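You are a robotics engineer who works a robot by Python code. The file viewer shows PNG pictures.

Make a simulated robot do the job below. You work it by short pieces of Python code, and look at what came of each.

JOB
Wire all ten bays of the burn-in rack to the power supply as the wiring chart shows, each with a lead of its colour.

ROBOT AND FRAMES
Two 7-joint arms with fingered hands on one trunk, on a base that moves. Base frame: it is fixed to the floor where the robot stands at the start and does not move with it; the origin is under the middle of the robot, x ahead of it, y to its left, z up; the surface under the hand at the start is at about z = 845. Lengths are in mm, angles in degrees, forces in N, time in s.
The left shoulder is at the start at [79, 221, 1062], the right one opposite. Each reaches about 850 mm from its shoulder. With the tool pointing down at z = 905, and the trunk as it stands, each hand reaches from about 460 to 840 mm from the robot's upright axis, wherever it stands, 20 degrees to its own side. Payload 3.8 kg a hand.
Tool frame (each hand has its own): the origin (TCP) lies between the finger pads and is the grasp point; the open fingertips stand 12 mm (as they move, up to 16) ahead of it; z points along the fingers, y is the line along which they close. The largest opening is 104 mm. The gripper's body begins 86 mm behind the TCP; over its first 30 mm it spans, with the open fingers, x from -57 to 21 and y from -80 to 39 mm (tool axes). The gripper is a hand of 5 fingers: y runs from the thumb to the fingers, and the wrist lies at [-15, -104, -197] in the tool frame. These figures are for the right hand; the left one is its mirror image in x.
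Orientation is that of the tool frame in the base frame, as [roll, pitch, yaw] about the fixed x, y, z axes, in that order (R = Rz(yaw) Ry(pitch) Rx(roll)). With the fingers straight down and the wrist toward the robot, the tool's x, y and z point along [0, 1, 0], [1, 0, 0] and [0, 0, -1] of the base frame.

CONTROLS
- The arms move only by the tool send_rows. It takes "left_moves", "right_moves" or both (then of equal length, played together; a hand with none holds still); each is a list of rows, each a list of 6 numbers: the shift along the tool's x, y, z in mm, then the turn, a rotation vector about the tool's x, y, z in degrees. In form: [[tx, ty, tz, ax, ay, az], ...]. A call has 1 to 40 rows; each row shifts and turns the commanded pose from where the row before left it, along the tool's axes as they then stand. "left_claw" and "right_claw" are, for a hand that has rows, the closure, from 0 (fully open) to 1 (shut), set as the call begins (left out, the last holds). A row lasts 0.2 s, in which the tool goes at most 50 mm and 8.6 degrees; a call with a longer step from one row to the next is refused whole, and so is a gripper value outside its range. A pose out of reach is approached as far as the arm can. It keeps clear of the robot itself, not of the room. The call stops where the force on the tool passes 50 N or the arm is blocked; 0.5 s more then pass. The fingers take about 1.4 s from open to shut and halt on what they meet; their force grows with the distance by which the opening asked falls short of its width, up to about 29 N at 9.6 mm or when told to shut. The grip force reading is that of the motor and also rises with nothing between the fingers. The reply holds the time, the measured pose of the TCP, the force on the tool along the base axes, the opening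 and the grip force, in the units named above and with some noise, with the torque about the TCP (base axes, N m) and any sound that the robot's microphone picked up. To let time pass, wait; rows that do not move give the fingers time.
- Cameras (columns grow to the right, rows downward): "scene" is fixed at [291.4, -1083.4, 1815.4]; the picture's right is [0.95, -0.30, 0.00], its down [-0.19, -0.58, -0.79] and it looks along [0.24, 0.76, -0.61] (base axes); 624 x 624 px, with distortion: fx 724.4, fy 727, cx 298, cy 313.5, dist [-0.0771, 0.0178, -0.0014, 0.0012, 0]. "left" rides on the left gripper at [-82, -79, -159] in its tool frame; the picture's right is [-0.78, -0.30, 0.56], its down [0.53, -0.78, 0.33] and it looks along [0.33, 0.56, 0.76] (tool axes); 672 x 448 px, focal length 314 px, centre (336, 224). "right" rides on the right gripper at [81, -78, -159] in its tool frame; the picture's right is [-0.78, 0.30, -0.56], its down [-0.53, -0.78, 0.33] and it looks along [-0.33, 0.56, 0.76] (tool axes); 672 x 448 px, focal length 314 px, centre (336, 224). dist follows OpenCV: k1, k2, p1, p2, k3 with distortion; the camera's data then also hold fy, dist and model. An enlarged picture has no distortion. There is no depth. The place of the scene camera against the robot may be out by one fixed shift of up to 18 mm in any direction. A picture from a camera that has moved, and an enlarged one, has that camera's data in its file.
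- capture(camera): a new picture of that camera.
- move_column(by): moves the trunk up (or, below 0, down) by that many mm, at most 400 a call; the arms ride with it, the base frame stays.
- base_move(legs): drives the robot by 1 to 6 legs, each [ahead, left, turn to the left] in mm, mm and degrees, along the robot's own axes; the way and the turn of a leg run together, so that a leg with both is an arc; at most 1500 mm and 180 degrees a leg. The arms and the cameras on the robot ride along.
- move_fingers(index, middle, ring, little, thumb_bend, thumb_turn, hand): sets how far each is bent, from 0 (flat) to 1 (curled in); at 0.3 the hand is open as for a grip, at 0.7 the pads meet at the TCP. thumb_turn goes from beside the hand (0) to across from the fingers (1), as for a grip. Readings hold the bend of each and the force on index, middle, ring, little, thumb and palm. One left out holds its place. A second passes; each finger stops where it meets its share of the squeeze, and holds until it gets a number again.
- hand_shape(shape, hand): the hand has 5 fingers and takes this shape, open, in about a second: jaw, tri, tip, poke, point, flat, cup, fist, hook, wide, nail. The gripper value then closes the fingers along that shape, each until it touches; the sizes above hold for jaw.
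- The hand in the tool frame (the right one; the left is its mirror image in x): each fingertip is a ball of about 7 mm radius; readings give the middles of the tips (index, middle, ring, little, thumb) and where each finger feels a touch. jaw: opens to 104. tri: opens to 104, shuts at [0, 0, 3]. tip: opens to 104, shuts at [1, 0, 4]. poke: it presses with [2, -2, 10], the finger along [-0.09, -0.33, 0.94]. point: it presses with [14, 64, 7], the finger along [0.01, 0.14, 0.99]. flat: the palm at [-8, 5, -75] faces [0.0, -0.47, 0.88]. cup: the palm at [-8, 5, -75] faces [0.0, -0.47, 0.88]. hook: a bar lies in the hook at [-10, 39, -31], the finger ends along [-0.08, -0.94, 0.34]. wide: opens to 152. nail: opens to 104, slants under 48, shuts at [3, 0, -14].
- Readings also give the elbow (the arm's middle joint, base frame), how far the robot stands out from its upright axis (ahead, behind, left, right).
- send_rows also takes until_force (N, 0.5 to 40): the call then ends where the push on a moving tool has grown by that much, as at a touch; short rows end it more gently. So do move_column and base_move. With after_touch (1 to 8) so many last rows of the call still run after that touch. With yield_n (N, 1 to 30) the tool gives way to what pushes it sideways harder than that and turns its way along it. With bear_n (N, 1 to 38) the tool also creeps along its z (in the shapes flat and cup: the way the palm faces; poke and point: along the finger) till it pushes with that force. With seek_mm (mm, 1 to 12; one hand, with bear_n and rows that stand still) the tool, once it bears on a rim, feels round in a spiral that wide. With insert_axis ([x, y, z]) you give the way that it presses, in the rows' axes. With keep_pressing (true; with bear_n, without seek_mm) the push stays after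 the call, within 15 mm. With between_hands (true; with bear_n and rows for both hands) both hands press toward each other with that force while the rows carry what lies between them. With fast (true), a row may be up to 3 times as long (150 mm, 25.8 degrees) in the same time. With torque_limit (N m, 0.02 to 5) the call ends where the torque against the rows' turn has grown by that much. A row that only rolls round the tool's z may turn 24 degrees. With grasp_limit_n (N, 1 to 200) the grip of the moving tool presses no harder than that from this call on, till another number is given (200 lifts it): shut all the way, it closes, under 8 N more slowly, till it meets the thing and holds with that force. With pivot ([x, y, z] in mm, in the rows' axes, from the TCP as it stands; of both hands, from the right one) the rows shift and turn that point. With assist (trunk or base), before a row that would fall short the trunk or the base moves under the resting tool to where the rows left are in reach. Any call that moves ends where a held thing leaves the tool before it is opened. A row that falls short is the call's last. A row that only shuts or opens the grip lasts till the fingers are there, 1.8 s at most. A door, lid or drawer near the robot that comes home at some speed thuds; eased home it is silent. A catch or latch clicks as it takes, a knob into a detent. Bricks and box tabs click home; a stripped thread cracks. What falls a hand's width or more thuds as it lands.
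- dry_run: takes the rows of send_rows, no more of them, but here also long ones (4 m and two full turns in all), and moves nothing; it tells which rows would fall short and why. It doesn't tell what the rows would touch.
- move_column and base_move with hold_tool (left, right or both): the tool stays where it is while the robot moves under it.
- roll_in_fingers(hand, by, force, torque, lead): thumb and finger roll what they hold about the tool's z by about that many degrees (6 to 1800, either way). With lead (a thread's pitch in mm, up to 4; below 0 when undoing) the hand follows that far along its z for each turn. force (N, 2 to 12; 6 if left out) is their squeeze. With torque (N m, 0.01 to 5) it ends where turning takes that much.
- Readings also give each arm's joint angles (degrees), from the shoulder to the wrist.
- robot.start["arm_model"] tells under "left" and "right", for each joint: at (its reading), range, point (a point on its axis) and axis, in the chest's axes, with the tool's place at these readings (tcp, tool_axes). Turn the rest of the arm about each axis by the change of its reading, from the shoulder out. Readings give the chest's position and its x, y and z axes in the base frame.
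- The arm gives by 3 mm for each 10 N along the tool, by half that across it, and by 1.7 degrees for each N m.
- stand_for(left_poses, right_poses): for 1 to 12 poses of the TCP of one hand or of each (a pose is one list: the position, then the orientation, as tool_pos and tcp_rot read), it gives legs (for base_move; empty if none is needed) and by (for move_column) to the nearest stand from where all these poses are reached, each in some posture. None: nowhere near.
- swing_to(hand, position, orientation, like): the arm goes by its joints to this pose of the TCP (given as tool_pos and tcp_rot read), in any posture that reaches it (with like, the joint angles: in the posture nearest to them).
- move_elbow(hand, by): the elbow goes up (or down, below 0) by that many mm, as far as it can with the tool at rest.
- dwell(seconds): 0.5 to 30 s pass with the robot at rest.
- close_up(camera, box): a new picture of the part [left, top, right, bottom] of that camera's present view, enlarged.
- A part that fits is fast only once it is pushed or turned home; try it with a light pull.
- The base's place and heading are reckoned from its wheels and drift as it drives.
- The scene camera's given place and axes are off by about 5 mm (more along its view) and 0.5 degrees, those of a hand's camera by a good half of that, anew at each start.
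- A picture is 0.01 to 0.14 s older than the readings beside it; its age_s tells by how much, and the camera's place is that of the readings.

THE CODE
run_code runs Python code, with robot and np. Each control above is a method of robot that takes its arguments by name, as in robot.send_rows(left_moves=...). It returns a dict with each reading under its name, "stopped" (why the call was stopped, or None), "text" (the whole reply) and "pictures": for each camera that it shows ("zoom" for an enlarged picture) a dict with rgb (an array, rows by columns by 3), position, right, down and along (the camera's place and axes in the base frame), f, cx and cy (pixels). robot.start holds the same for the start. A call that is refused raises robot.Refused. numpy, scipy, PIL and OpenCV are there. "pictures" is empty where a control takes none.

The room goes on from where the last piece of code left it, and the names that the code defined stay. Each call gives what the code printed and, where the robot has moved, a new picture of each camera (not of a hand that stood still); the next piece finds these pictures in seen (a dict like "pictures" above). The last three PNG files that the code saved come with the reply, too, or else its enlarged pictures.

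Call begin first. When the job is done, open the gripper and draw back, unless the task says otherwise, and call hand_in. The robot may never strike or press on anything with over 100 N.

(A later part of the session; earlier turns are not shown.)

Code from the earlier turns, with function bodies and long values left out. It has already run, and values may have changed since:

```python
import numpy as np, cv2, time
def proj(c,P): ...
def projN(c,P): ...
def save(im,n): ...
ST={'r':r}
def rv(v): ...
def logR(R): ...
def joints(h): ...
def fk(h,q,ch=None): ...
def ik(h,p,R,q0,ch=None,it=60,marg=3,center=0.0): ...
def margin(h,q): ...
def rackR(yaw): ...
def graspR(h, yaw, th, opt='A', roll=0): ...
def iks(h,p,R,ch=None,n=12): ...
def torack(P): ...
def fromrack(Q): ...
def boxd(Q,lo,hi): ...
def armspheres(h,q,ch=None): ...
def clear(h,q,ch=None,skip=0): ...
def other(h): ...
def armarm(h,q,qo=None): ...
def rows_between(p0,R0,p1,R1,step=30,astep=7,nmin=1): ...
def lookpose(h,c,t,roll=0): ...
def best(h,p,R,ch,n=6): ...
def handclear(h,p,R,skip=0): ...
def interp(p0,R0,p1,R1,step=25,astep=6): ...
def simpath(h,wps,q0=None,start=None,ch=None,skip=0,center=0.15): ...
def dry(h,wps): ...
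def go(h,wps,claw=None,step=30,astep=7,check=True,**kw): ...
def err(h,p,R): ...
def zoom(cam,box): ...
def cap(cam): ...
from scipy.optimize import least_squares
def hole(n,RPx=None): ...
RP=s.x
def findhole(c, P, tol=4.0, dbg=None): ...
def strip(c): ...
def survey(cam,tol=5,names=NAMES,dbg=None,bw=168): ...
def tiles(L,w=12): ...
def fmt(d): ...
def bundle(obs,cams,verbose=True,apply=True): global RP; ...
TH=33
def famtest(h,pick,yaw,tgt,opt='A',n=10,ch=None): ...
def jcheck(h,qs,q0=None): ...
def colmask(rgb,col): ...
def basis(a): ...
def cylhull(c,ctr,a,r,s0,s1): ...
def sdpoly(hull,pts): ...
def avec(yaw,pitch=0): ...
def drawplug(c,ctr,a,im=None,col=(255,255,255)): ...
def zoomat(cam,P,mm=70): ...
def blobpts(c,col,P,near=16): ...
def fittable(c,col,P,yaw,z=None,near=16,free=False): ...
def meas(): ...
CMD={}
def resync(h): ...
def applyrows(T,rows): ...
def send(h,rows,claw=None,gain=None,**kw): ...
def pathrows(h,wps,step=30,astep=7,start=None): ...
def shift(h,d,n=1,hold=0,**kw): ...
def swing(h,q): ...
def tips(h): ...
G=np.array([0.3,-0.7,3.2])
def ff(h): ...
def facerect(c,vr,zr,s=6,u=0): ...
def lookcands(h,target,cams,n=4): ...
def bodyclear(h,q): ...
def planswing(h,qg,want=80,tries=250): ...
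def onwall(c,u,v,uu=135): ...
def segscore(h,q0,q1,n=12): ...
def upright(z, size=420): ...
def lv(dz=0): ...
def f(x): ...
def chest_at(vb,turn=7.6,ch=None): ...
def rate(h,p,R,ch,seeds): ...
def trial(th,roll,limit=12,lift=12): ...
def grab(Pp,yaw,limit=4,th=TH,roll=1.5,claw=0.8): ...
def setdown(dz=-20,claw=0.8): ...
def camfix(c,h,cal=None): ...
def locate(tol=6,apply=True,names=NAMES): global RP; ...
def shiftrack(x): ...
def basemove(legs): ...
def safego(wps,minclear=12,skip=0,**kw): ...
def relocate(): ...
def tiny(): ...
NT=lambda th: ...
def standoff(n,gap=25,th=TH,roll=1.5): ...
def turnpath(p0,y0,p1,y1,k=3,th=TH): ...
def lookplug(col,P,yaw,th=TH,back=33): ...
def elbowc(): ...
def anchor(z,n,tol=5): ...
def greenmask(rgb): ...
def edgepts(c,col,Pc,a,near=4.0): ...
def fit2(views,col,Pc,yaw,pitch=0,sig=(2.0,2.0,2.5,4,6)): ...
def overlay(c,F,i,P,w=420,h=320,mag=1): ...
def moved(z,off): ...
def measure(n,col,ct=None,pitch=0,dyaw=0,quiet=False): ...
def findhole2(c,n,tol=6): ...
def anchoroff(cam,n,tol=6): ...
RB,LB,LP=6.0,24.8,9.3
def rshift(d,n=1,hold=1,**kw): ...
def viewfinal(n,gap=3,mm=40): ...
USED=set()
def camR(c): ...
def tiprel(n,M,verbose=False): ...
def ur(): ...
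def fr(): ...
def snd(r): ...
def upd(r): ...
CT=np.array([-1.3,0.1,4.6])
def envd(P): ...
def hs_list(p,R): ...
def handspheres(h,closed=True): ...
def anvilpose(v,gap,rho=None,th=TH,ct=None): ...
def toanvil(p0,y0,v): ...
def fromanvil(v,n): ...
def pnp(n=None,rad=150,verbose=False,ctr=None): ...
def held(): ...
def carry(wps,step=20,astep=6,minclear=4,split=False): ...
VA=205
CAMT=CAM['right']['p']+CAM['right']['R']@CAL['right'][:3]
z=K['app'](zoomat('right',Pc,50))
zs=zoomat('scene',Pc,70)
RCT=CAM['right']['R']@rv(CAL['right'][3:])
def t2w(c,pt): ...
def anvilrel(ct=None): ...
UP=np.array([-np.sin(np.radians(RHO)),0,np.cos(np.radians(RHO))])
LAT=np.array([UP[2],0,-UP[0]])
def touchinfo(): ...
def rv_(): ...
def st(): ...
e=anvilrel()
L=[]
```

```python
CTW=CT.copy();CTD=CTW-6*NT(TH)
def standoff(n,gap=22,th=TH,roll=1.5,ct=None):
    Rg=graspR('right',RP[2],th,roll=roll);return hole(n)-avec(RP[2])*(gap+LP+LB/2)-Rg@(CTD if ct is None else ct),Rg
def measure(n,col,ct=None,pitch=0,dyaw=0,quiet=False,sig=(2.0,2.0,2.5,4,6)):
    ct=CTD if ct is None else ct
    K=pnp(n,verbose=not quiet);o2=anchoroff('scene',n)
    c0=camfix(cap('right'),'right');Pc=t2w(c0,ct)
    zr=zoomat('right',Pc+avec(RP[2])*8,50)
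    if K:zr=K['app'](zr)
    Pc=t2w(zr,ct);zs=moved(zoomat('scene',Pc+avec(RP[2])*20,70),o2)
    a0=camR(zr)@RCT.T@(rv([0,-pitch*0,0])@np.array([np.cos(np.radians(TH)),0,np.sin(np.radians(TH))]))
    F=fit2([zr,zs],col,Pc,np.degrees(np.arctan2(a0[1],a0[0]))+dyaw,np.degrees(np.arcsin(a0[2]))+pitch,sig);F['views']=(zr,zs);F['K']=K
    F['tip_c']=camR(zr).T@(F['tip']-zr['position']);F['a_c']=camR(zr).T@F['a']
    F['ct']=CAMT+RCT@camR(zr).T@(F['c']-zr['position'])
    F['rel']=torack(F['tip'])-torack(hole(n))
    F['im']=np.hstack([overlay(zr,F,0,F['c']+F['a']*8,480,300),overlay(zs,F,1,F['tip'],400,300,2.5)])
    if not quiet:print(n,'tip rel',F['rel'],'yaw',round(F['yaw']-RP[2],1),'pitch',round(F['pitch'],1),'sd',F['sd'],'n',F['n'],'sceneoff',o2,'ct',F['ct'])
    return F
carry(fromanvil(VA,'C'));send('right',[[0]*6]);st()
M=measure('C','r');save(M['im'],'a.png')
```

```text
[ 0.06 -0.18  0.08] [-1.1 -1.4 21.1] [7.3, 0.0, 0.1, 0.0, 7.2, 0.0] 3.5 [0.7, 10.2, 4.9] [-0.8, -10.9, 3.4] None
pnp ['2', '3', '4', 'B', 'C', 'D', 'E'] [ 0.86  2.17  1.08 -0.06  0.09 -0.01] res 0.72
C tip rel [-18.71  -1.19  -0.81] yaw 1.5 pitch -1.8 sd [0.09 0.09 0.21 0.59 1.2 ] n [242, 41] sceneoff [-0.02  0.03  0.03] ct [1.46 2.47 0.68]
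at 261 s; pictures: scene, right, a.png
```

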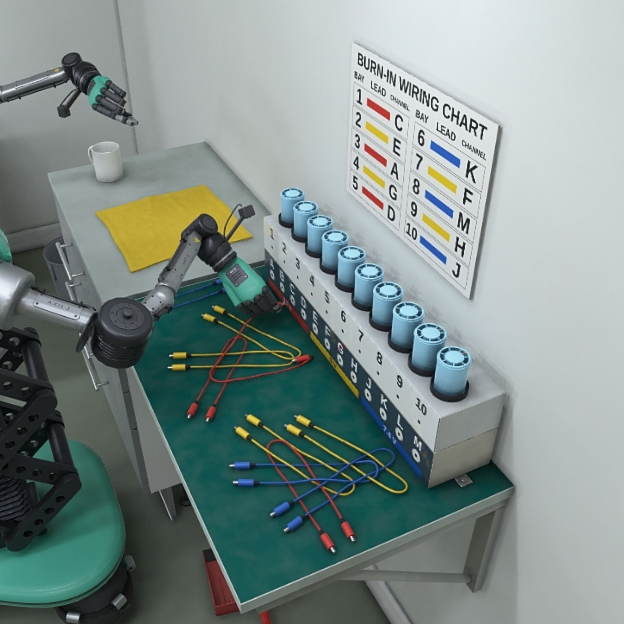

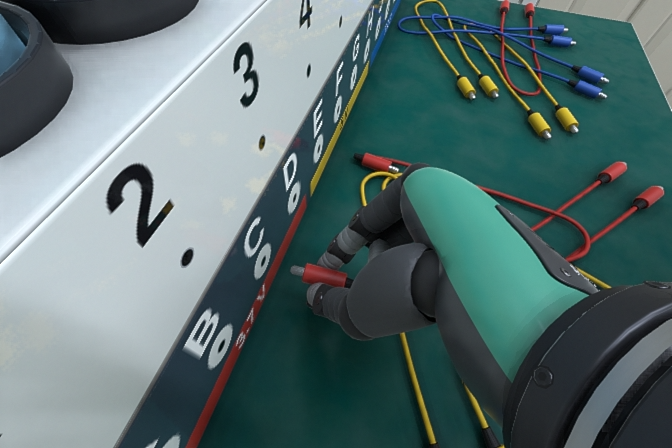

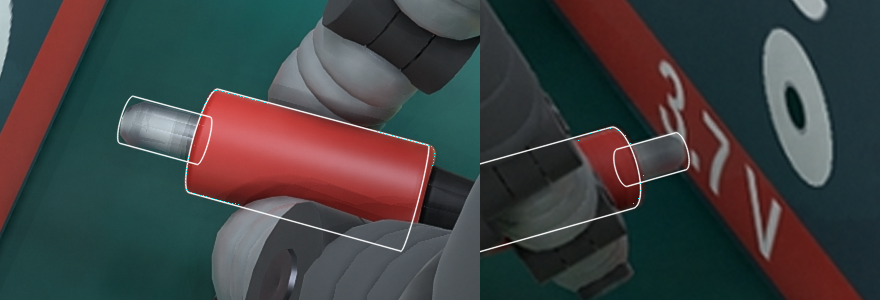

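```python
def tiprel(n,M,col,verbose=False):
    K=pnp(n,verbose=verbose)
    if K is None:return None
    c0=camfix(cap('right'),'right');a=camR(c0)@M['a_c'];z=K['app'](zoomat('right',c0['position']+camR(c0)@M['tip_c']-a*14,50))
    Rc=camR(z);tip=z['position']+Rc@M['tip_c'];a=Rc@M['a_c'];ctr=tip-a*(LB/2+LP);los=ctr-z['position'];los/=np.linalg.norm(los);b1,b2=basis(los)
    pts,sc=edgepts(z,col,ctr,a,1.8);x=np.zeros(3)
    if len(pts)>60:
        def f(x):
            d=(sdpoly(cylhull(z,ctr+x[0]*b1+x[1]*b2,rv(los*x[2])@a,RB+0.05,-LB/2-0.1,LB/2+0.1),pts)+0.5)/sc
            return np.r_[np.sign(d)*np.sqrt(np.log1p((d/0.3)**2))*0.3/0.2*np.sqrt(1/sc),x/[0.6,0.6,1.0]]
        x=least_squares(f,x).x
    ctr=ctr+x[0]*b1+x[1]*b2;a=rv(los*x[2])@a;tip=ctr+a*(LB/2+LP)
    M['last']=(z,ctr,a,x,len(pts))
    return torack(tip)-torack(hole(n))
def align(n,M,col,gap=2.5,tol=0.4):
    a=M['a'];t=avec(RP[2]);w=np.cross(a,t);w=np.degrees(w);p,R=CMD['right']
    tipw=p+R@(M['ct'])+a*(LB/2+LP)
    if np.linalg.norm(w)>2.5:
        w*=min(1,12/np.linalg.norm(w));Rn=rv(w)@R;pn=tipw+rv(w)@(p-tipw)
    else:Rn,pn=R,p
    pn=pn+rackR(RP[2])@np.array([-6-M['rel'][0],-M['rel'][1],-M['rel'][2]])
    go('right',[(pn,Rn)],step=10,astep=4,check=False);send('right',[[0]*6])
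    for i in range(6):
        rel=tiprel(n,M,col);print('  rel',rel,M['last'][3],M['last'][4])
        if np.hypot(rel[1],rel[2])<tol and rel[0]>-gap-1.2:break
        g=1.0 if i==0 else 0.7
        rshift([max(0,-gap-rel[0]),-g*rel[1],-g*rel[2]],hold=1)
    return rel
rel=align('C',M,'r')
v1=viewfinal('C',-rel[0])
def depth(n,M,col):
    # pin depth from the target-free sockets and the plug's outline
    K=pnp(None,150,False,hole(n));c=K['cam'];return torack(c['position']+camR(c)@M['tip_c'])-torack(hole(n))
for i in range(4):
    r=rshift([3.0,0,0],n=3,hold=2,until_force=4);st();print(depth('C',M,'r'))
    if r['stopped']:break
z=zoomat('right',hole('C')-avec(RP[2])*10,40);zs=zoomat('scene',hole('C')-avec(RP[2])*10,40)
save(np.vstack([v1,np.hstack([z['rgb'][64:384,130:550],overlay(zs,None,0,hole('C'),420,320,2.5)])]),'a.png')
```

```text
rel [-6.71  0.28 -0.74] [0.07 0.03 0.02] 234
  rel [-1.82 -0.96 -0.51] [-0.11 -0.04  0.68] 217
  rel [-1.72  0.62 -0.16] [-0.11 -0.06  0.71] 223
  rel None [-0.11 -0.06  0.71] 223
Traceback (most recent call last):
  File "code62", line 30, in <module>
    rel=align('C',M,'r')
  File "code62", line 26, in align
    if np.hypot(rel[1],rel[2])<tol and rel[0]>-gap-1.2:break
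                ~~~^^^
TypeError: 'NoneType' object is not subscriptable
at 264 s; pictures: scene, right, 1003_zoom.png, 1005_zoom.png, 1007_zoom.png
```

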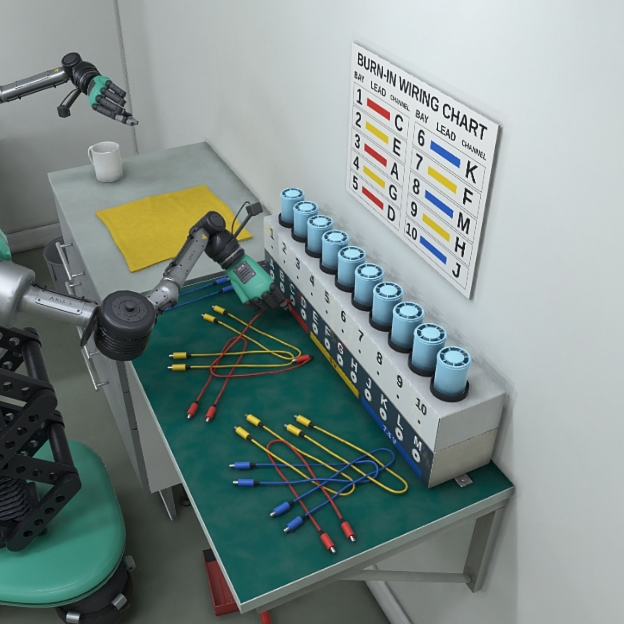

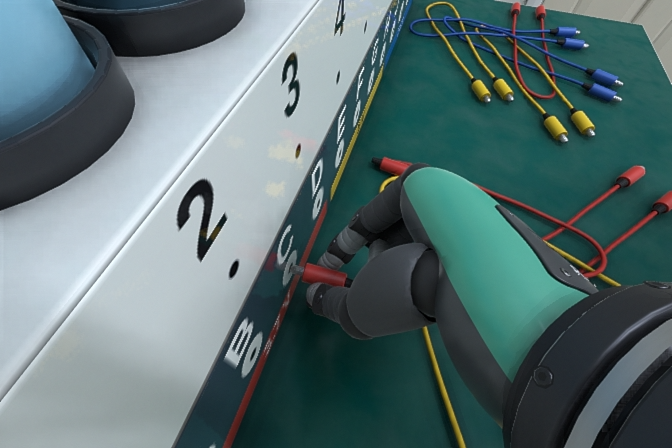

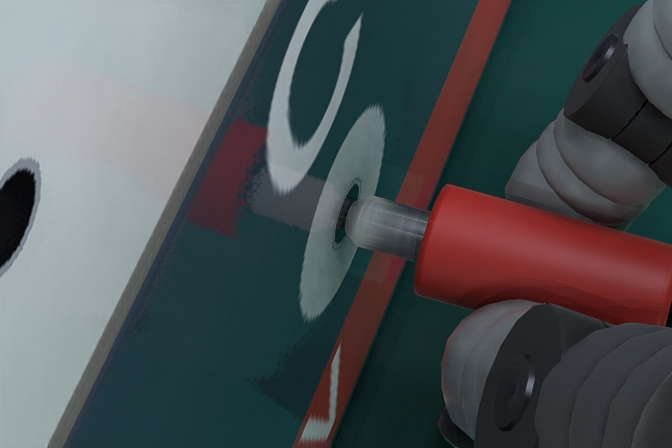

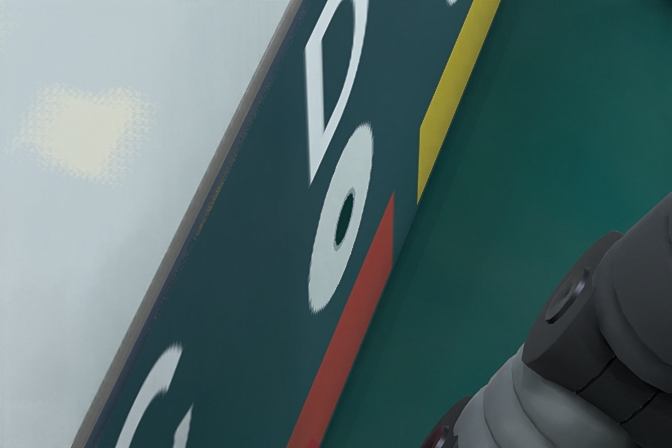

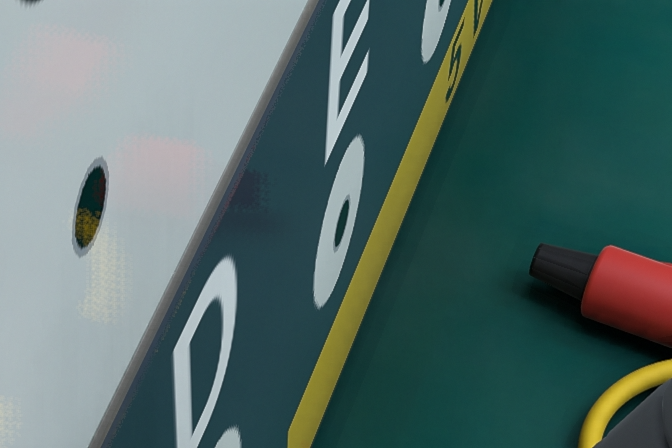

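```python
def depth(n,M):
    K=pnp(None,150,False,hole(n));c=K['cam'] if K else camfix(cap('right'),'right');return torack(c['position']+camR(c)@M['tip_c'])-torack(hole(n))
print(depth('C',M))
for i in range(4):
    r=rshift([3.0,0,0],n=3,hold=2,until_force=4);st();print(depth('C',M))
    if r['stopped']:break
def viewin(n):
    z=zoomat('right',hole(n)-avec(RP[2])*10,40);zs=zoomat('scene',hole(n)-avec(RP[2])*10,40)
    return np.hstack([z['rgb'][74:374,130:550],overlay(zs,None,0,hole(n),420,300,2.5)])
save(viewin('C'),'a.png')
```

```text
[-0.84  0.31  0.17]
[ 0.14 -0.62 -0.05] [-0.8 -1.2 21.1] [7.4, 0.0, 0.1, 0.0, 7.2, 0.1] 3.2 [0.7, 10.2, 4.9] [-0.8, -10.9, 3.4] None
[ 0.12  0.07 -0.12]
[-4.15 -1.18 -1.22] [-0.1 -0.3 18.3] [13.7, 0.1, 0.0, 0.1, 14.8, 0.1] 4.9 [1.3, 9.5, 4.3] [1.4, -8.8, 2.6] stopped in row 5 (right hand): the force on the tool changed by as much as was asked; the commanded pose now lies on the row's line, as far along as the tool got
[ 3.09  0.74 -0.51]
at 267 s; pictures: scene, right, a.png
```

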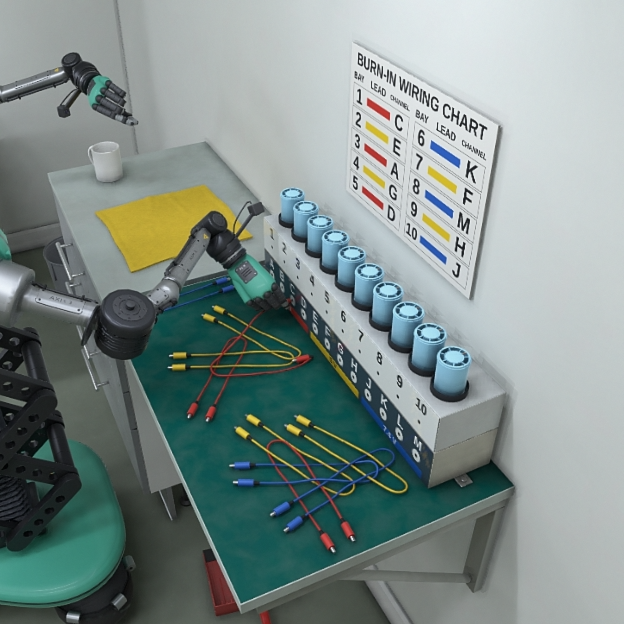

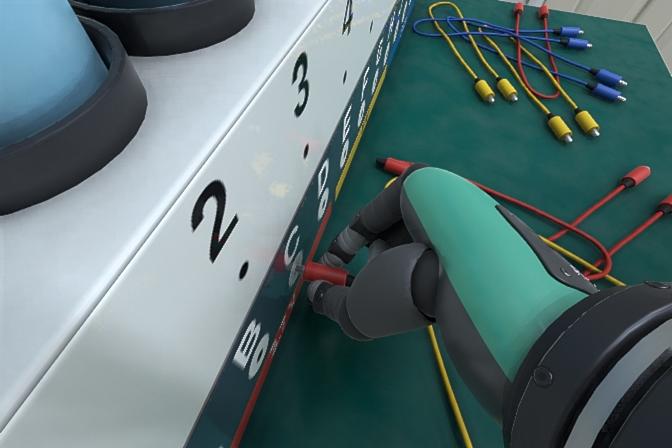

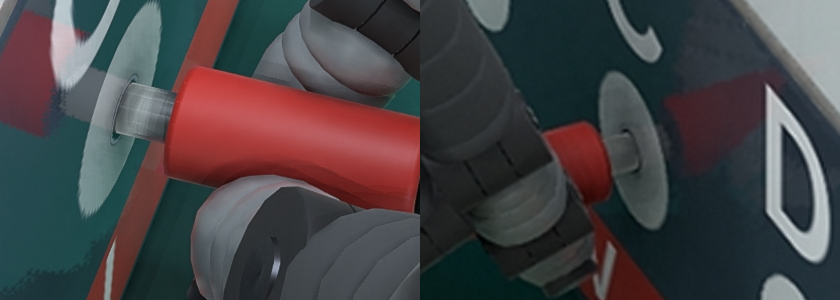

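```python
for i in range(5):
    r=rshift([2.5,0,0],n=2,hold=2);st();d=depth('C',M);print(d)
    if r['stopped'] or fr()[0]<-14:break
save(viewin('C'),'a.png')
```

```text
[-3.85 -0.23 -0.7 ] [-1.2 -1.  18.4] [12.7, 0.0, 0.0, 0.0, 13.0, 0.0] 5.4 [1.3, 9.5, 4.3] [0.1, -8.9, 3.1] None
[ 4.38  0.85 -0.6 ]
[-7.17 -0.82 -1.4 ] [-1.2 -1.9 19.4] [13.9, 0.1, 0.0, 0.0, 13.6, 0.1] 5.3 [1.6, 10.3, 3.6] [-0.6, -9.1, 1.9] None
[ 4.96 -0.29 -0.65]
[-11.28  -0.63  -1.65] [-0.2 -0.7 18.8] [13.8, 0.0, 0.1, 0.0, 13.8, 0.0] 5.3 [1.6, 10.3, 3.6] [-0.8, -8.5, 1.5] None
[ 5.81 -0.68 -0.66]
[-13.84  -0.5   -1.45] [-0.5 -2.  19.5] [13.6, 0.0, 0.0, 0.0, 14.6, 0.0] 4.2 [1.6, 10.3, 3.6] [-1.4, -9.2, 3.2] None
[ 7.37 -0.78 -1.07]
[-14.43  -0.52  -2.93] [-0.7 -2.6 19.5] [13.5, 0.0, 0.1, 0.1, 14.0, 0.0] 4.3 [1.6, 10.3, 3.6] [-1.4, -9.2, 3.2] None
[ 9.42 -0.02 -2.08]
at 271 s; pictures: scene, right, a.png
```

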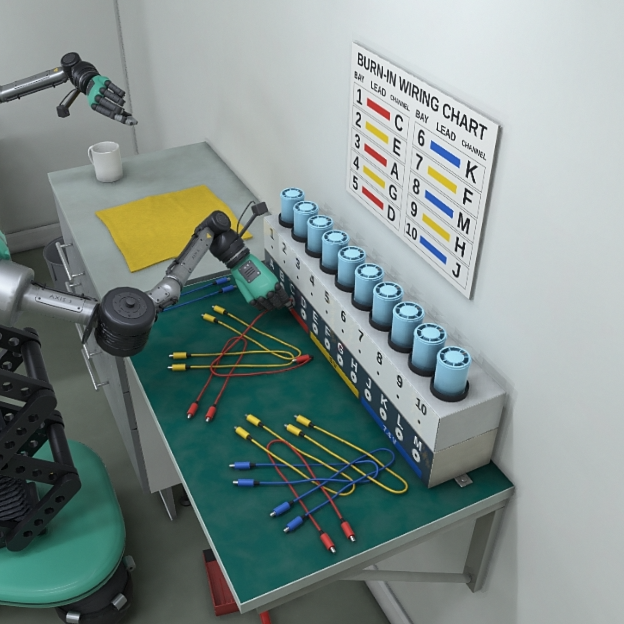

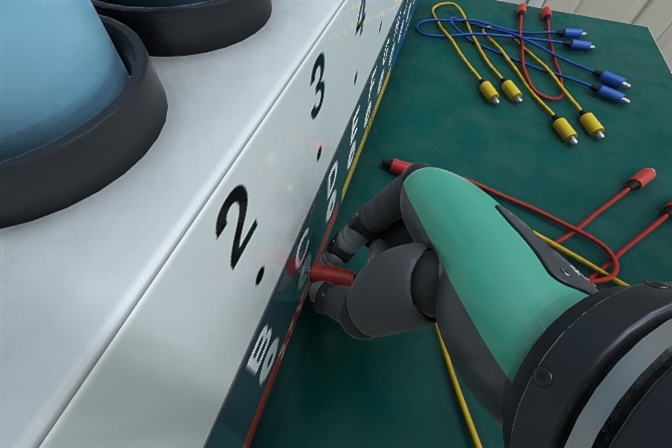

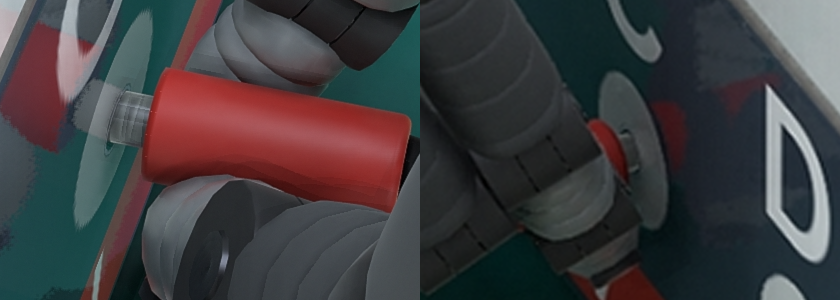

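```python
r=rshift([-5.5,0,0.5],n=2,hold=2);st();print(depth('C',M))
def plugin(n,col,d0=5):
    K=pnp(None,150,False,hole(n));a=avec(RP[2]);Pc=hole(n)-a*(LP+LB/2-d0)
    z=zoomat('right',Pc+a*4,50);z=K['app'](z) if K else z
    pts,sc=edgepts2(z,col,Pc,a)
    def geo(x):
        aa=avec(RP[2]+x[1],x[2]);return hole(n)+a*x[0]/2-aa*(LP+LB/2-x[0]/2),aa
    def f(x):
        c_,aa=geo(x);d=(sdpoly(cylhull(z,c_,aa,RB+0.05,-LB/2-0.1,LB/2+0.1),pts)+0.5)/sc
        return np.r_[np.sign(d)*np.sqrt(np.log1p((d/0.3)**2))*0.3/0.2*np.sqrt(1/sc),(x-[d0,0,0])/[5,5,5]]
    x=min((least_squares(f,np.array([dd,0,0.])) for dd in (d0-3,d0,d0+3)),key=lambda s:s.cost).x;c_,aa=geo(x)
    Fk=dict(c=c_,a=aa,E=[(pts,sc)]);return x,overlay(z,Fk,0,Pc+a*4,460,300),c_
def edgepts2(c,col,Pc,a,near=5.0):
    sc=c['f']/((Pc-c['position'])@c['along']);rgb=cv2.GaussianBlur(np.ascontiguousarray(c['rgb']),(0,0),0.7)
    m=colmask(rgb,col).astype(np.uint8);k=int(4.5*sc)|1;m=cv2.morphologyEx(m,cv2.MORPH_CLOSE,np.ones((3,3),np.uint8))
    mo=cv2.morphologyEx(m,cv2.MORPH_OPEN,cv2.getStructuringElement(cv2.MORPH_ELLIPSE,(k,k)));n,lab=cv2.connectedComponents(mo)
    hull=cylhull(c,Pc,a,RB,-LB/2,LB/2);inside=np.zeros_like(m);cv2.fillConvexPoly(inside,np.round(hull).astype(np.int32),1)
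    cnt=np.bincount(lab[inside>0],minlength=n);cnt[0]=0
    mm=m&cv2.dilate((lab==cnt.argmax()).astype(np.uint8),np.ones((int(1.2*sc)|1,)*2,np.uint8))
    cs,_=cv2.findContours(mm,cv2.RETR_EXTERNAL,cv2.CHAIN_APPROX_NONE);pts=max(cs,key=len)[:,0].astype(float)
    return pts[np.abs(sdpoly(hull,pts))/sc<near],sc
x,im,c_=plugin('C','r');print(x)
save(np.hstack([im,viewin('C')[:,420:]]),'a.png')
```

```text
[-5.04  0.16 -3.56] [-1.7 -1.6 17.3] [11.4, 0.0, 0.0, 0.1, 13.2, 0.0] 5.1 [2.0, 8.0, 4.1] [1.1, -9.3, 2.4] None
[ 8.08  0.42 -3.  ]
[ 4.91  2.66 -6.54]
at 272 s; pictures: scene, a.png
```

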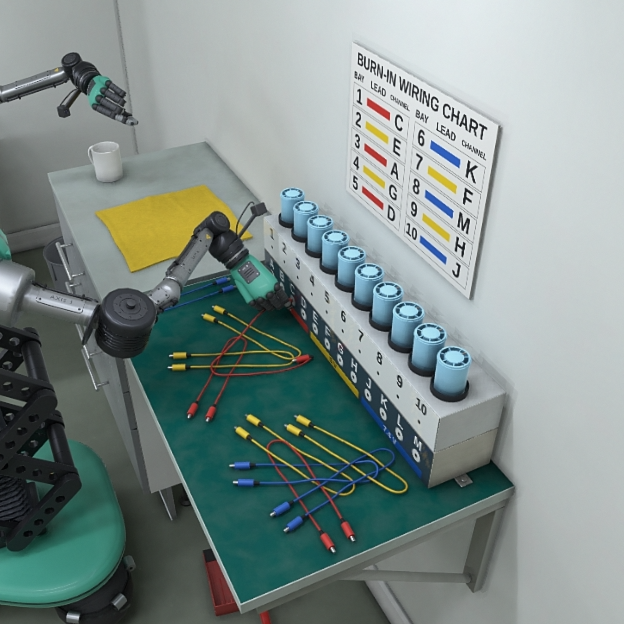

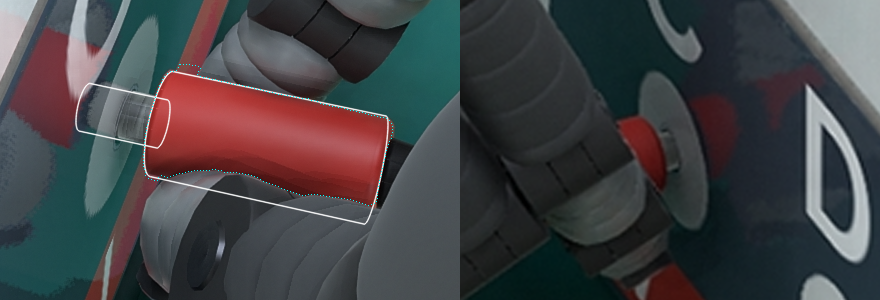

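```python
r=rshift([-2.0,0,0],n=1,hold=1,grasp_limit_n=4);st()
r=send('right',[[0]*6]*3,claw=0.83);st()
x,im,c_=plugin('C','r');print(x,torack(c_)-torack(hole('C')))
K=pnp(None,150,False,hole('C'));tp=np.array(ST['r']['right_fingertips'])[[0,4]]
print([torack(t2w(K['cam'],t))-torack(hole('C')) for t in tp])
save(np.hstack([im,viewin('C')[:,420:]]),'a.png')
```

```text
[-2.13  0.69 -1.7 ] [-2.9 -1.8 20.1] [4.6, 0.1, 0.1, 0.1, 5.6, 0.0] 3.5 [0.8, 9.8, 3.7] [1.4, -10.3, 3.0] None
[-0.28  0.17 -0.71] None [0.0, 0.0, 0.1, 0.0, 0.0, 0.0] 14.1 [0.0, 16.1, 4.8] [0.1, -17.1, 3.1] None
[ 4.81  1.32 -5.71] [-16.79  -0.44   1.92]
[array([-12.44, -13.83,  -4.23]), array([-13.4 ,  19.33,  -1.96])]
at 275 s; pictures: scene, right, a.png
```

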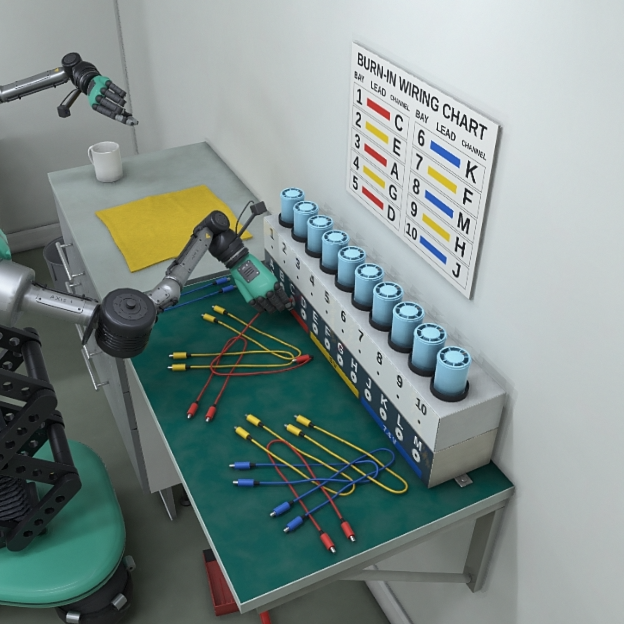

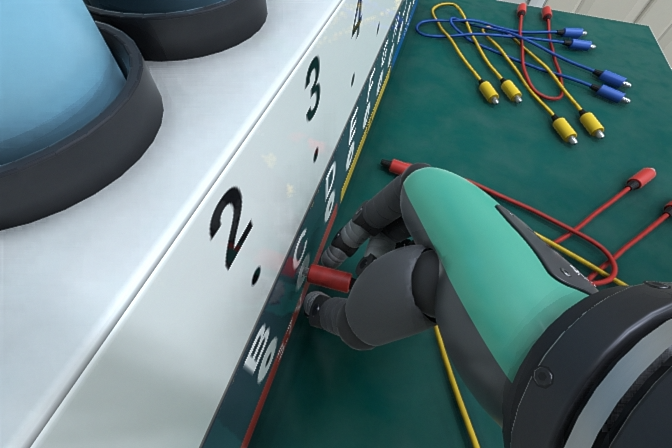

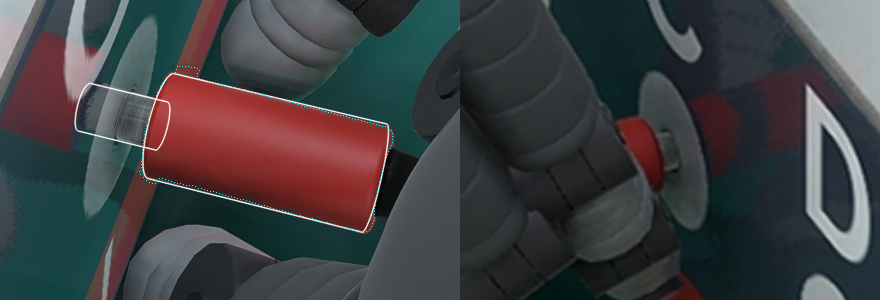

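```python
GZ=np.array([0.5,1.5,2.05])
def gzrel(n):
    K=pnp(None,150,False,hole(n));c=K['cam'] if K else camfix(cap('right'),'right');return torack(t2w(c,GZ))-torack(hole(n))
tg=np.array([-20.5,-0.4,2.2])
for i in range(3):
    g=gzrel('C');print(g)
    if np.linalg.norm(g-tg)<0.8:break
    rshift((tg-g)*(1 if i==0 else 0.7),hold=1)
r=send('right',[[0]*6]*6,claw=1.0,grasp_limit_n=25);st();print(gzrel('C'),plugin('C','r')[0])
r=rshift([0,0,-2.2],hold=2);st();print(gzrel('C'),plugin('C','r')[0])
for i in range(6):
    r=rshift([3,0,0],n=2,hold=2);st();x,im,c_=plugin('C','r');print('  ',gzrel('C'),x)
    if r['stopped'] or fr()[0]<-18:break
save(np.hstack([im,viewin('C')[:,420:]]),'a.png')
```

```text
[-13.56   0.71  -1.3 ]
[-21.59  -0.64   2.73]
[-20.8    0.39   2.08]
[ 0.72 -0.5  -0.07] [ 0.8 -1.7 19.6] [25.4, 0.1, 0.0, 0.1, 23.8, 0.0] 3.2 [2.3, 8.7, 3.3] [1.0, -10.9, 3.7] None
[-19.64  -0.18   1.46] [ 5.02  2.99 -4.22]
[-0.27 -0.76  0.51] [ 0.9 -2.  19.6] [25.5, 0.0, 0.0, 0.0, 24.0, 0.0] 3.2 [2.3, 8.7, 3.3] [1.0, -10.9, 3.7] None
[-19.7   -0.23   0.24] [ 4.65  1.84 -3.81]
[-4.48 -1.01  0.08] [ 0.  -0.3 19.4] [25.7, 0.1, 0.1, 0.0, 24.4, 0.0] 3.5 [2.3, 8.7, 3.3] [0.0, -10.7, 2.8] None
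   [-18.89  -0.74  -0.29] [ 4.4   2.32 -4.28]
[-8.19 -1.07  0.31] [-0.2  0.7 19.1] [26.1, 0.1, 0.0, 0.0, 25.5, 0.0] 3.4 [0.8, 9.8, 4.3] [-0.5, -9.3, 1.0] None
   [-17.83  -0.84   0.45] [ 4.6   4.08 -5.56]
[-13.37  -1.     0.23] [-0.7 -1.2 19.6] [25.7, 0.0, 0.0, 0.1, 25.8, 0.1] 3.7 [0.8, 9.8, 4.3] [-2.5, -9.8, 2.1] None
   [-16.8   -0.93   0.56] [ 4.93  4.32 -5.74]
SOUND ['heard: snap']
[-13.98   0.34  -0.18] [ 0.4  0.1 19.2] [25.2, 0.0, 0.0, 0.0, 26.1, 0.0] 3.7 [1.2, 9.5, 4.1] [-0.9, -9.7, 1.7] None
   [-13.44  -0.22  -0.08] [ 8.64  2.23 -5.12]
[-16.95   0.19   0.48] [-1.3  1.1 20.5] [25.7, 0.0, 0.0, 0.0, 25.6, 0.1] 3.7 [0.2, 10.3, 4.3] [-3.3, -10.2, 0.9] None
   [-11.27  -0.12   0.08] [ 8.52  2.32 -4.77]
[-18.2    0.46   0.  ] [-1.3 -1.2 20.6] [24.9, 0.0, 0.0, 0.0, 26.0, 0.1] 3.7 [0.2, 10.3, 4.3] [-4.9, -10.3, 1.9] None
   [-9.4  -0.23  0.02] [ 8.44  2.21 -5.83]
at 286 s; pictures: scene, right, a.png
```

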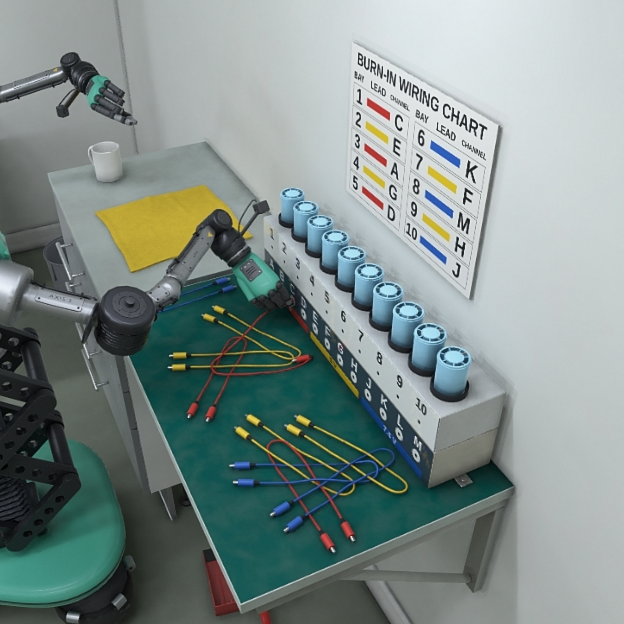

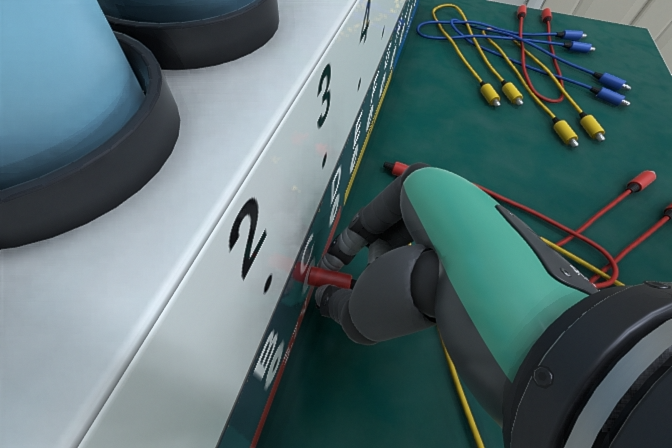

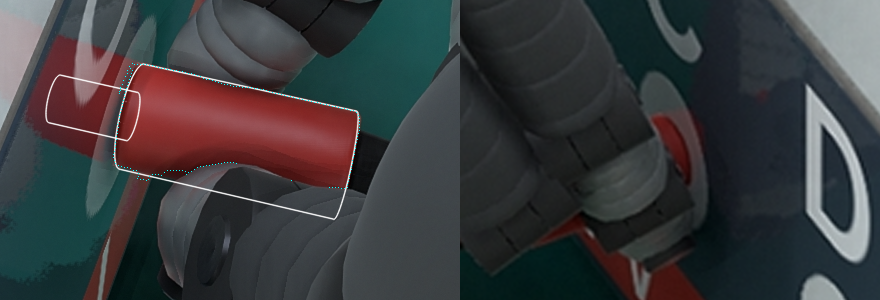

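```python
r=rshift([-8,0,0],n=2,hold=2);st()
r=rshift([-3,0,0],n=2,hold=2);st();print(plugin('C','r')[0])
r=send('right',[[0]*6]*3,claw=0.81);st()
USED.add('C')
x,im,c_=plugin('C','r',8.5);print(x)
rshift([-12,0,22],n=2,hold=0);rshift([-45,0,45],n=2,hold=0)
zs=zoomat('scene',fromrack([-70,110,854]),120)
zs2=zoomat('scene',hole('C')-avec(RP[2])*15,60)
save(np.hstack([zs['rgb'][100:520],zs2['rgb'][100:520,100:520]]),'a.png')
```

```text
[-4.19 -0.18  0.54] [ 0.5 -1.8 18.7] [25.2, 0.0, 0.0, 0.2, 25.3, 0.0] 3.7 [0.8, 8.8, 3.6] [-4.3, -9.9, 1.7] None
[1.29 0.02 0.68] [ 0.   0.1 18.5] [25.0, 0.1, 0.0, 0.0, 25.0, 0.1] 3.7 [0.8, 8.8, 3.6] [-3.6, -9.7, 2.4] None
[ 8.46  3.02 -4.9 ]
[0.69 0.37 0.69] None [0.0, 0.0, 0.0, 0.0, 0.1, 0.1] 21.4 [0.3, 17.9, 3.7] [-1.5, -16.8, 1.6] None
[ 8.32  2.77 -3.71]
at 291 s; pictures: scene, right, a.png
```

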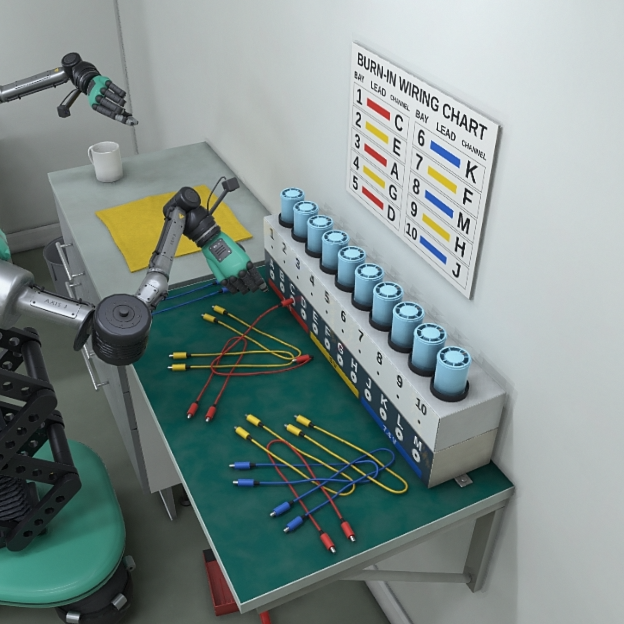

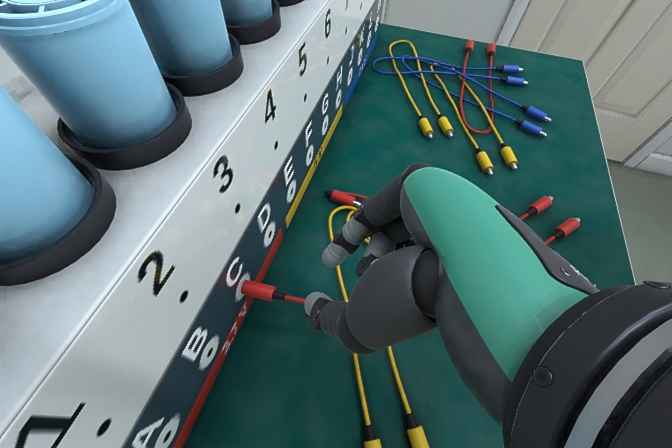

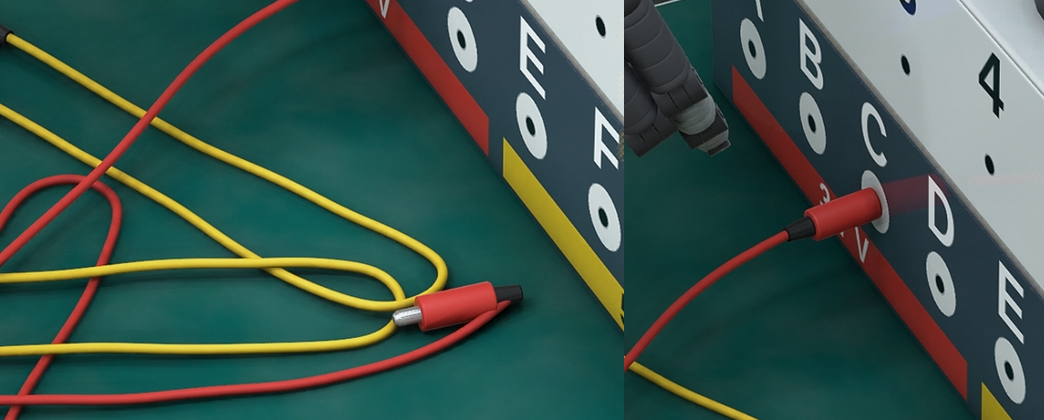

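```python
def racktop(cs,ur=(-375,20),vr=(-430,410),s=1.4,z=852,grid=50):
    Vv,U=np.meshgrid(vr[1]-np.arange(int((vr[1]-vr[0])*s))/s,ur[1]-np.arange(int((ur[1]-ur[0])*s))/s)
    W=fromrack(np.stack([U,Vv,np.full_like(U,z)],-1));im=np.zeros(W.shape[:2]+(3,),np.uint8)
    for c in cs:
        u,v=projN(c,W);H_,W_=c['rgb'].shape[:2];ok=(u>=0)&(v>=0)&(u<=W_-1)&(v<=H_-1)
        t=cv2.remap(np.ascontiguousarray(c['rgb']),u,v,cv2.INTER_LINEAR);im[ok]=t[ok]
    if grid:
        for v in np.arange(np.ceil(vr[0]/grid)*grid,vr[1],grid):
            px=int(round((vr[1]-v)*s));cv2.putText(im,str(int(v)),(px-12,im.shape[0]-4),0,0.35,(255,255,255),1)
            for u in np.arange(np.ceil(ur[0]/grid)*grid,ur[1],grid): cv2.circle(im,(px,int(round((ur[1]-u)*s))),1,(255,255,255),-1)
        for u in np.arange(np.ceil(ur[0]/grid)*grid,ur[1],grid): cv2.putText(im,str(int(u)),(2,int(round((ur[1]-u)*s))+4),0,0.35,(255,255,255),1)
    return im
def mosaic(ur=(-375,20),vr=(-430,410),s=1.4):
    c=camfix(cap('scene'),'scene');cs=[c]
    cor=np.array([proj(c,fromrack([u,v,852])) for u in ur for v in vr]);lo=cor.min(0)-4;hi=cor.max(0)+4
    b=float(np.clip(620/s/2.2,104,220));nx=int(np.ceil((hi[0]-lo[0])/(b-6)));ny=int(np.ceil((hi[1]-lo[1])/(b-6)))
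    for i in range(nx):
        for j in range(ny):
            u0=min(max(lo[0]+i*(b-6),0),624-b);v0=min(max(lo[1]+j*(b-6),0),624-b);cs.append(camfix(zoom('scene',[u0,v0,u0+b,v0+b]),'scene'))
    return racktop(cs,ur,vr,s)
def park(v=330,z=1130,u=-200,yaw=75):
    p,R=CMD['right'];q=torack(p);y0=heading()
    w=[(fromrack([min(q[0],-90),q[1],max(q[2],960)]),R)] if q[2]<955 or q[0]>-85 else []
    carry(w+[(fromrack([u,v,z]),graspR('right',yaw,55))],step=40,astep=8)
def heading():
    a=CMD['right'][1]@np.array([np.cos(np.radians(TH)),0,np.sin(np.radians(TH))]);return np.degrees(np.arctan2(a[1],a[0]))
park(v=420,z=1180)
save(mosaic(),'a.png')
```

```text
at 294 s; pictures: scene, right, a.png
```

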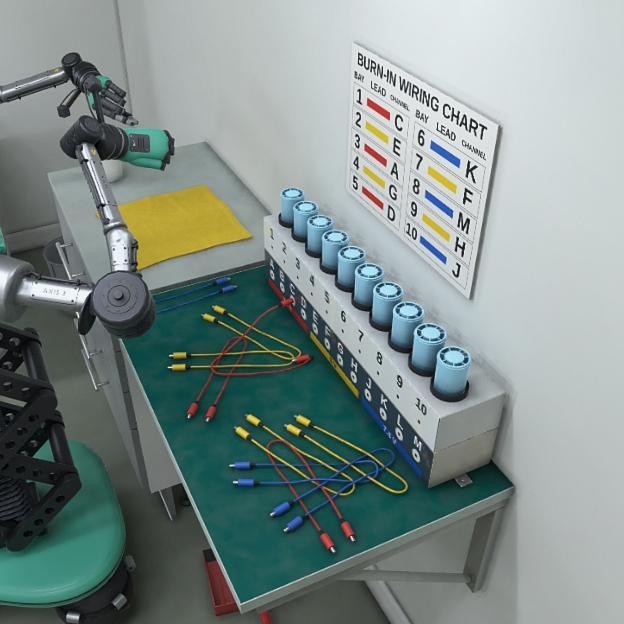

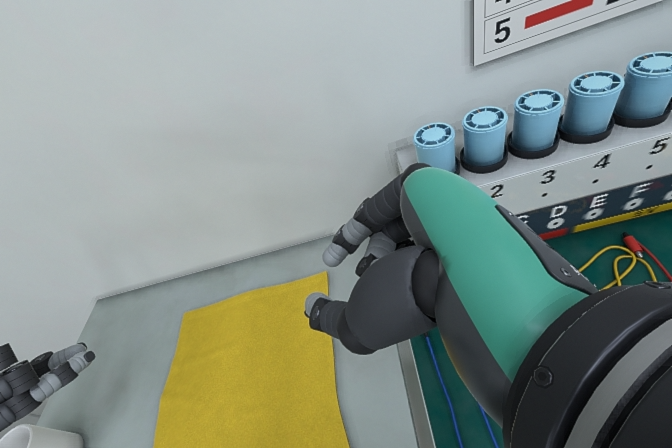

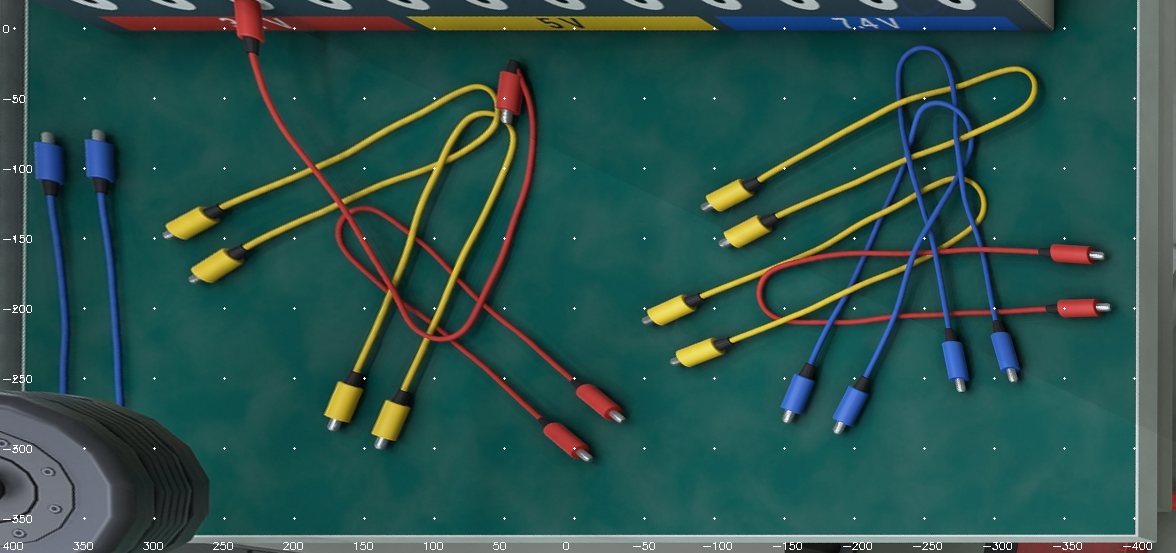

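```python
def nh(y): return (y+60)%360-60      # hand headings run from -60 to 300
def hd(): return nh(heading())
def RG(y,roll=1.5): return graspR('right',y,TH,roll=roll)
def travel(p1,y1,roll1=1.5,zmin=None,k=None):
    # waypoints from the commanded pose to p1, turning through the usual range
    p0=CMD['right'][0];y0=hd();k=k or max(1,int(np.ceil(abs(y1-y0)/50)))
    return [(p0+(np.array(p1)-p0)*t,RG(y0+(y1-y0)*t,1.5+(roll1-1.5)*t)) for t in np.linspace(0,1,k+1)[1:]]
def look(col,u,v,hr,rev=False,back=33,zoff=32):
    P=fromrack([u,v,854]);y=nh(hr+RP[2]+(180 if rev else 0));t=P+[0,0,zoff]-back*avec(y)
    w=travel(t+[0,0,45],y)+[(t,RG(y))]
    carry(w,step=40,astep=8);send('right',[[0]*6],claw=0.8)
    z=zoomat('right',P,75);K=pnp(None,330,False,P)
    F=fittable(z,col,P,y,z=853.0)
    if F is None: save(z['rgb'],'a.png');raise RuntimeError('plug not found')
    F['y']=nh(y+((F['yaw']-y+90)%180-90));F['im']=drawplug(z,F['p'],avec(F['y']+(180 if rev else 0)))
    print('look',torack(F['p']),'hand heading',round(F['y']-RP[2],1),'inl',round(F['inl'],2));return F
def pick(F,limit=4,claw=0.8,along=0.0):
    y=F['y'];Rg=RG(y,1.0);Pc=np.array([F['p'][0],F['p'][1],855.5])+along*avec(y)
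    go('right',[(Pc+[0,0,22]-Rg@G,Rg),(Pc+[0,0,5]-Rg@G,Rg)],claw=claw)
    r=shift('right',[0,0,-12],n=8,until_force=2.5);r=shift('right',[0,0,-1.5],n=1,hold=1)
    z0=r['right_tool_pos'][2];print('down z',z0,r['right_finger forces'])
    if z0>860.3: raise RuntimeError('fingers stand on something')
    r=send('right',[[0]*6]*6,claw=1.0,grasp_limit_n=limit)
    r=shift('right',[0,0,14],n=3,hold=1);st()
    if not held():raise RuntimeError('not held')
def held():
    r=ST['r'];f=r['right_finger forces'];tp=r['right_fingertips'];return f[0]>0.7 and f[4]>0.7 and tp[0][1]-tp[4][1]>16.5
def toedge(v,via=None):
    p0=CMD['right'][0];q=torack(p0);y0=hd();y1=RP[2]+90
    low=fromrack([min(q[0],-70),q[1],max(q[2],895)]);mid=fromrack([-75,v-10,1035]);w=[(low,RG(y0))]+(via or [])
    low=w[-1][0];k=max(2,int(np.ceil(abs(y1-y0)/45)))
    w+=[(low+(mid-low)*t,RG(y0+(y1-y0)*t,1.5-23.5*t*t)) for t in np.linspace(0,1,k+1)[1:]]+[anvilpose(v,10,ct=CTW)[:2]]
    carry(w);send('right',[[0]*6])
    if not held():raise RuntimeError('lost on the way')
def seat():
    e=anvilrel(CTW);rshift((-1.3-e[0])*LAT-(e[1]-1.5)*UP,n=2,hold=1);e=anvilrel(CTW);log=[e]
    for i in range(9):
        r=rshift(0.6*(-1.3-e[0])*LAT-(1.4 if e[1]>-1.5 else 1.0)*UP,n=1,hold=2,grasp_limit_n=1.5);e=anvilrel(CTW);t=touchinfo();log.append(np.r_[e,np.linalg.norm(fr()),t[:2] if t is not None else [9,9]])
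        if r['stopped']:raise RuntimeError(r['stopped'])
        if e[1]<-4.0 or np.linalg.norm(fr())>9:break
    print('seat',[np.round(l,1).tolist() for l in log[-4:]])
    send('right',[[0]*6]*3,claw=1.0,grasp_limit_n=5);rshift(12*UP+[0,0,2],n=3,hold=0);send('right',[[0]*6]*4,claw=1.0,grasp_limit_n=12);st()
    if not held():raise RuntimeError('lost at the edge')
CTD=GZ.copy()
def tosocket(n,via=None):
    v=torack(CMD['right'][0])[1];so=standoff(n);mid=fromrack([-80,v-10,1035]);e=so[0]-avec(RP[2])*40+[0,0,14]
    w=[(mid,RG(RP[2]+90,-22)),((mid+e)/2-avec(RP[2])*20,RG(RP[2]+45,-5)),(e,so[1]),so]
    carry(w);send('right',[[0]*6])
    if not held():raise RuntimeError('lost on the way')
F=look('y',-138,272,112);pick(F);toedge(150);seat();im0=rv_()
tosocket('E');M=measure('E','y')
save(np.hstack([F['im'][74:374,150:520],M['im']]),'a.png')
```

```text
look [-141.07  271.08  853.  ] hand heading 118.7 inl 0.9
down z 857.5 [2.6, 0.0, 0.0, 0.0, 0.0, 0.0]
[-0.69  0.9  -1.  ] [ 2.   1.2 22. ] [2.4, 0.1, 0.1, 0.0, 2.5, 0.1] 7.9 [1.5, 9.0, 4.1] [0.0, -13.0, 2.9] None
SOUND ['heard: thud']
STOPPED stopped in row 12 (right hand): the held thing left the tool; the commanded pose is now the measured one
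Traceback (most recent call last):
  File "code70", line 51, in <module>
    F=look('y',-138,272,112);pick(F);toedge(150);seat();im0=rv_()
                                     ~~~~~~^^^^^
  File "code70", line 34, in toedge
    carry(w);send('right',[[0]*6])
    ~~~~~^^^
  File "code55", line 28, in carry
    go('right',wps,step=step,astep=astep,check=False)
    ~~^^^^^^^^^^^^^^^^^^^^^^^^^^^^^^^^^^^^^^^^^^^^^^^
  File "code10", line 10, in go
    if r['stopped']: print('STOPPED',r['stopped']);raise RuntimeError('stopped')
                                                   ^^^^^^^^^^^^^^^^^^^^^^^^^^^^^
RuntimeError: stopped
at 306 s; pictures: scene, right, 1605_zoom.png, 1607_zoom.png, 1609_zoom.png
```

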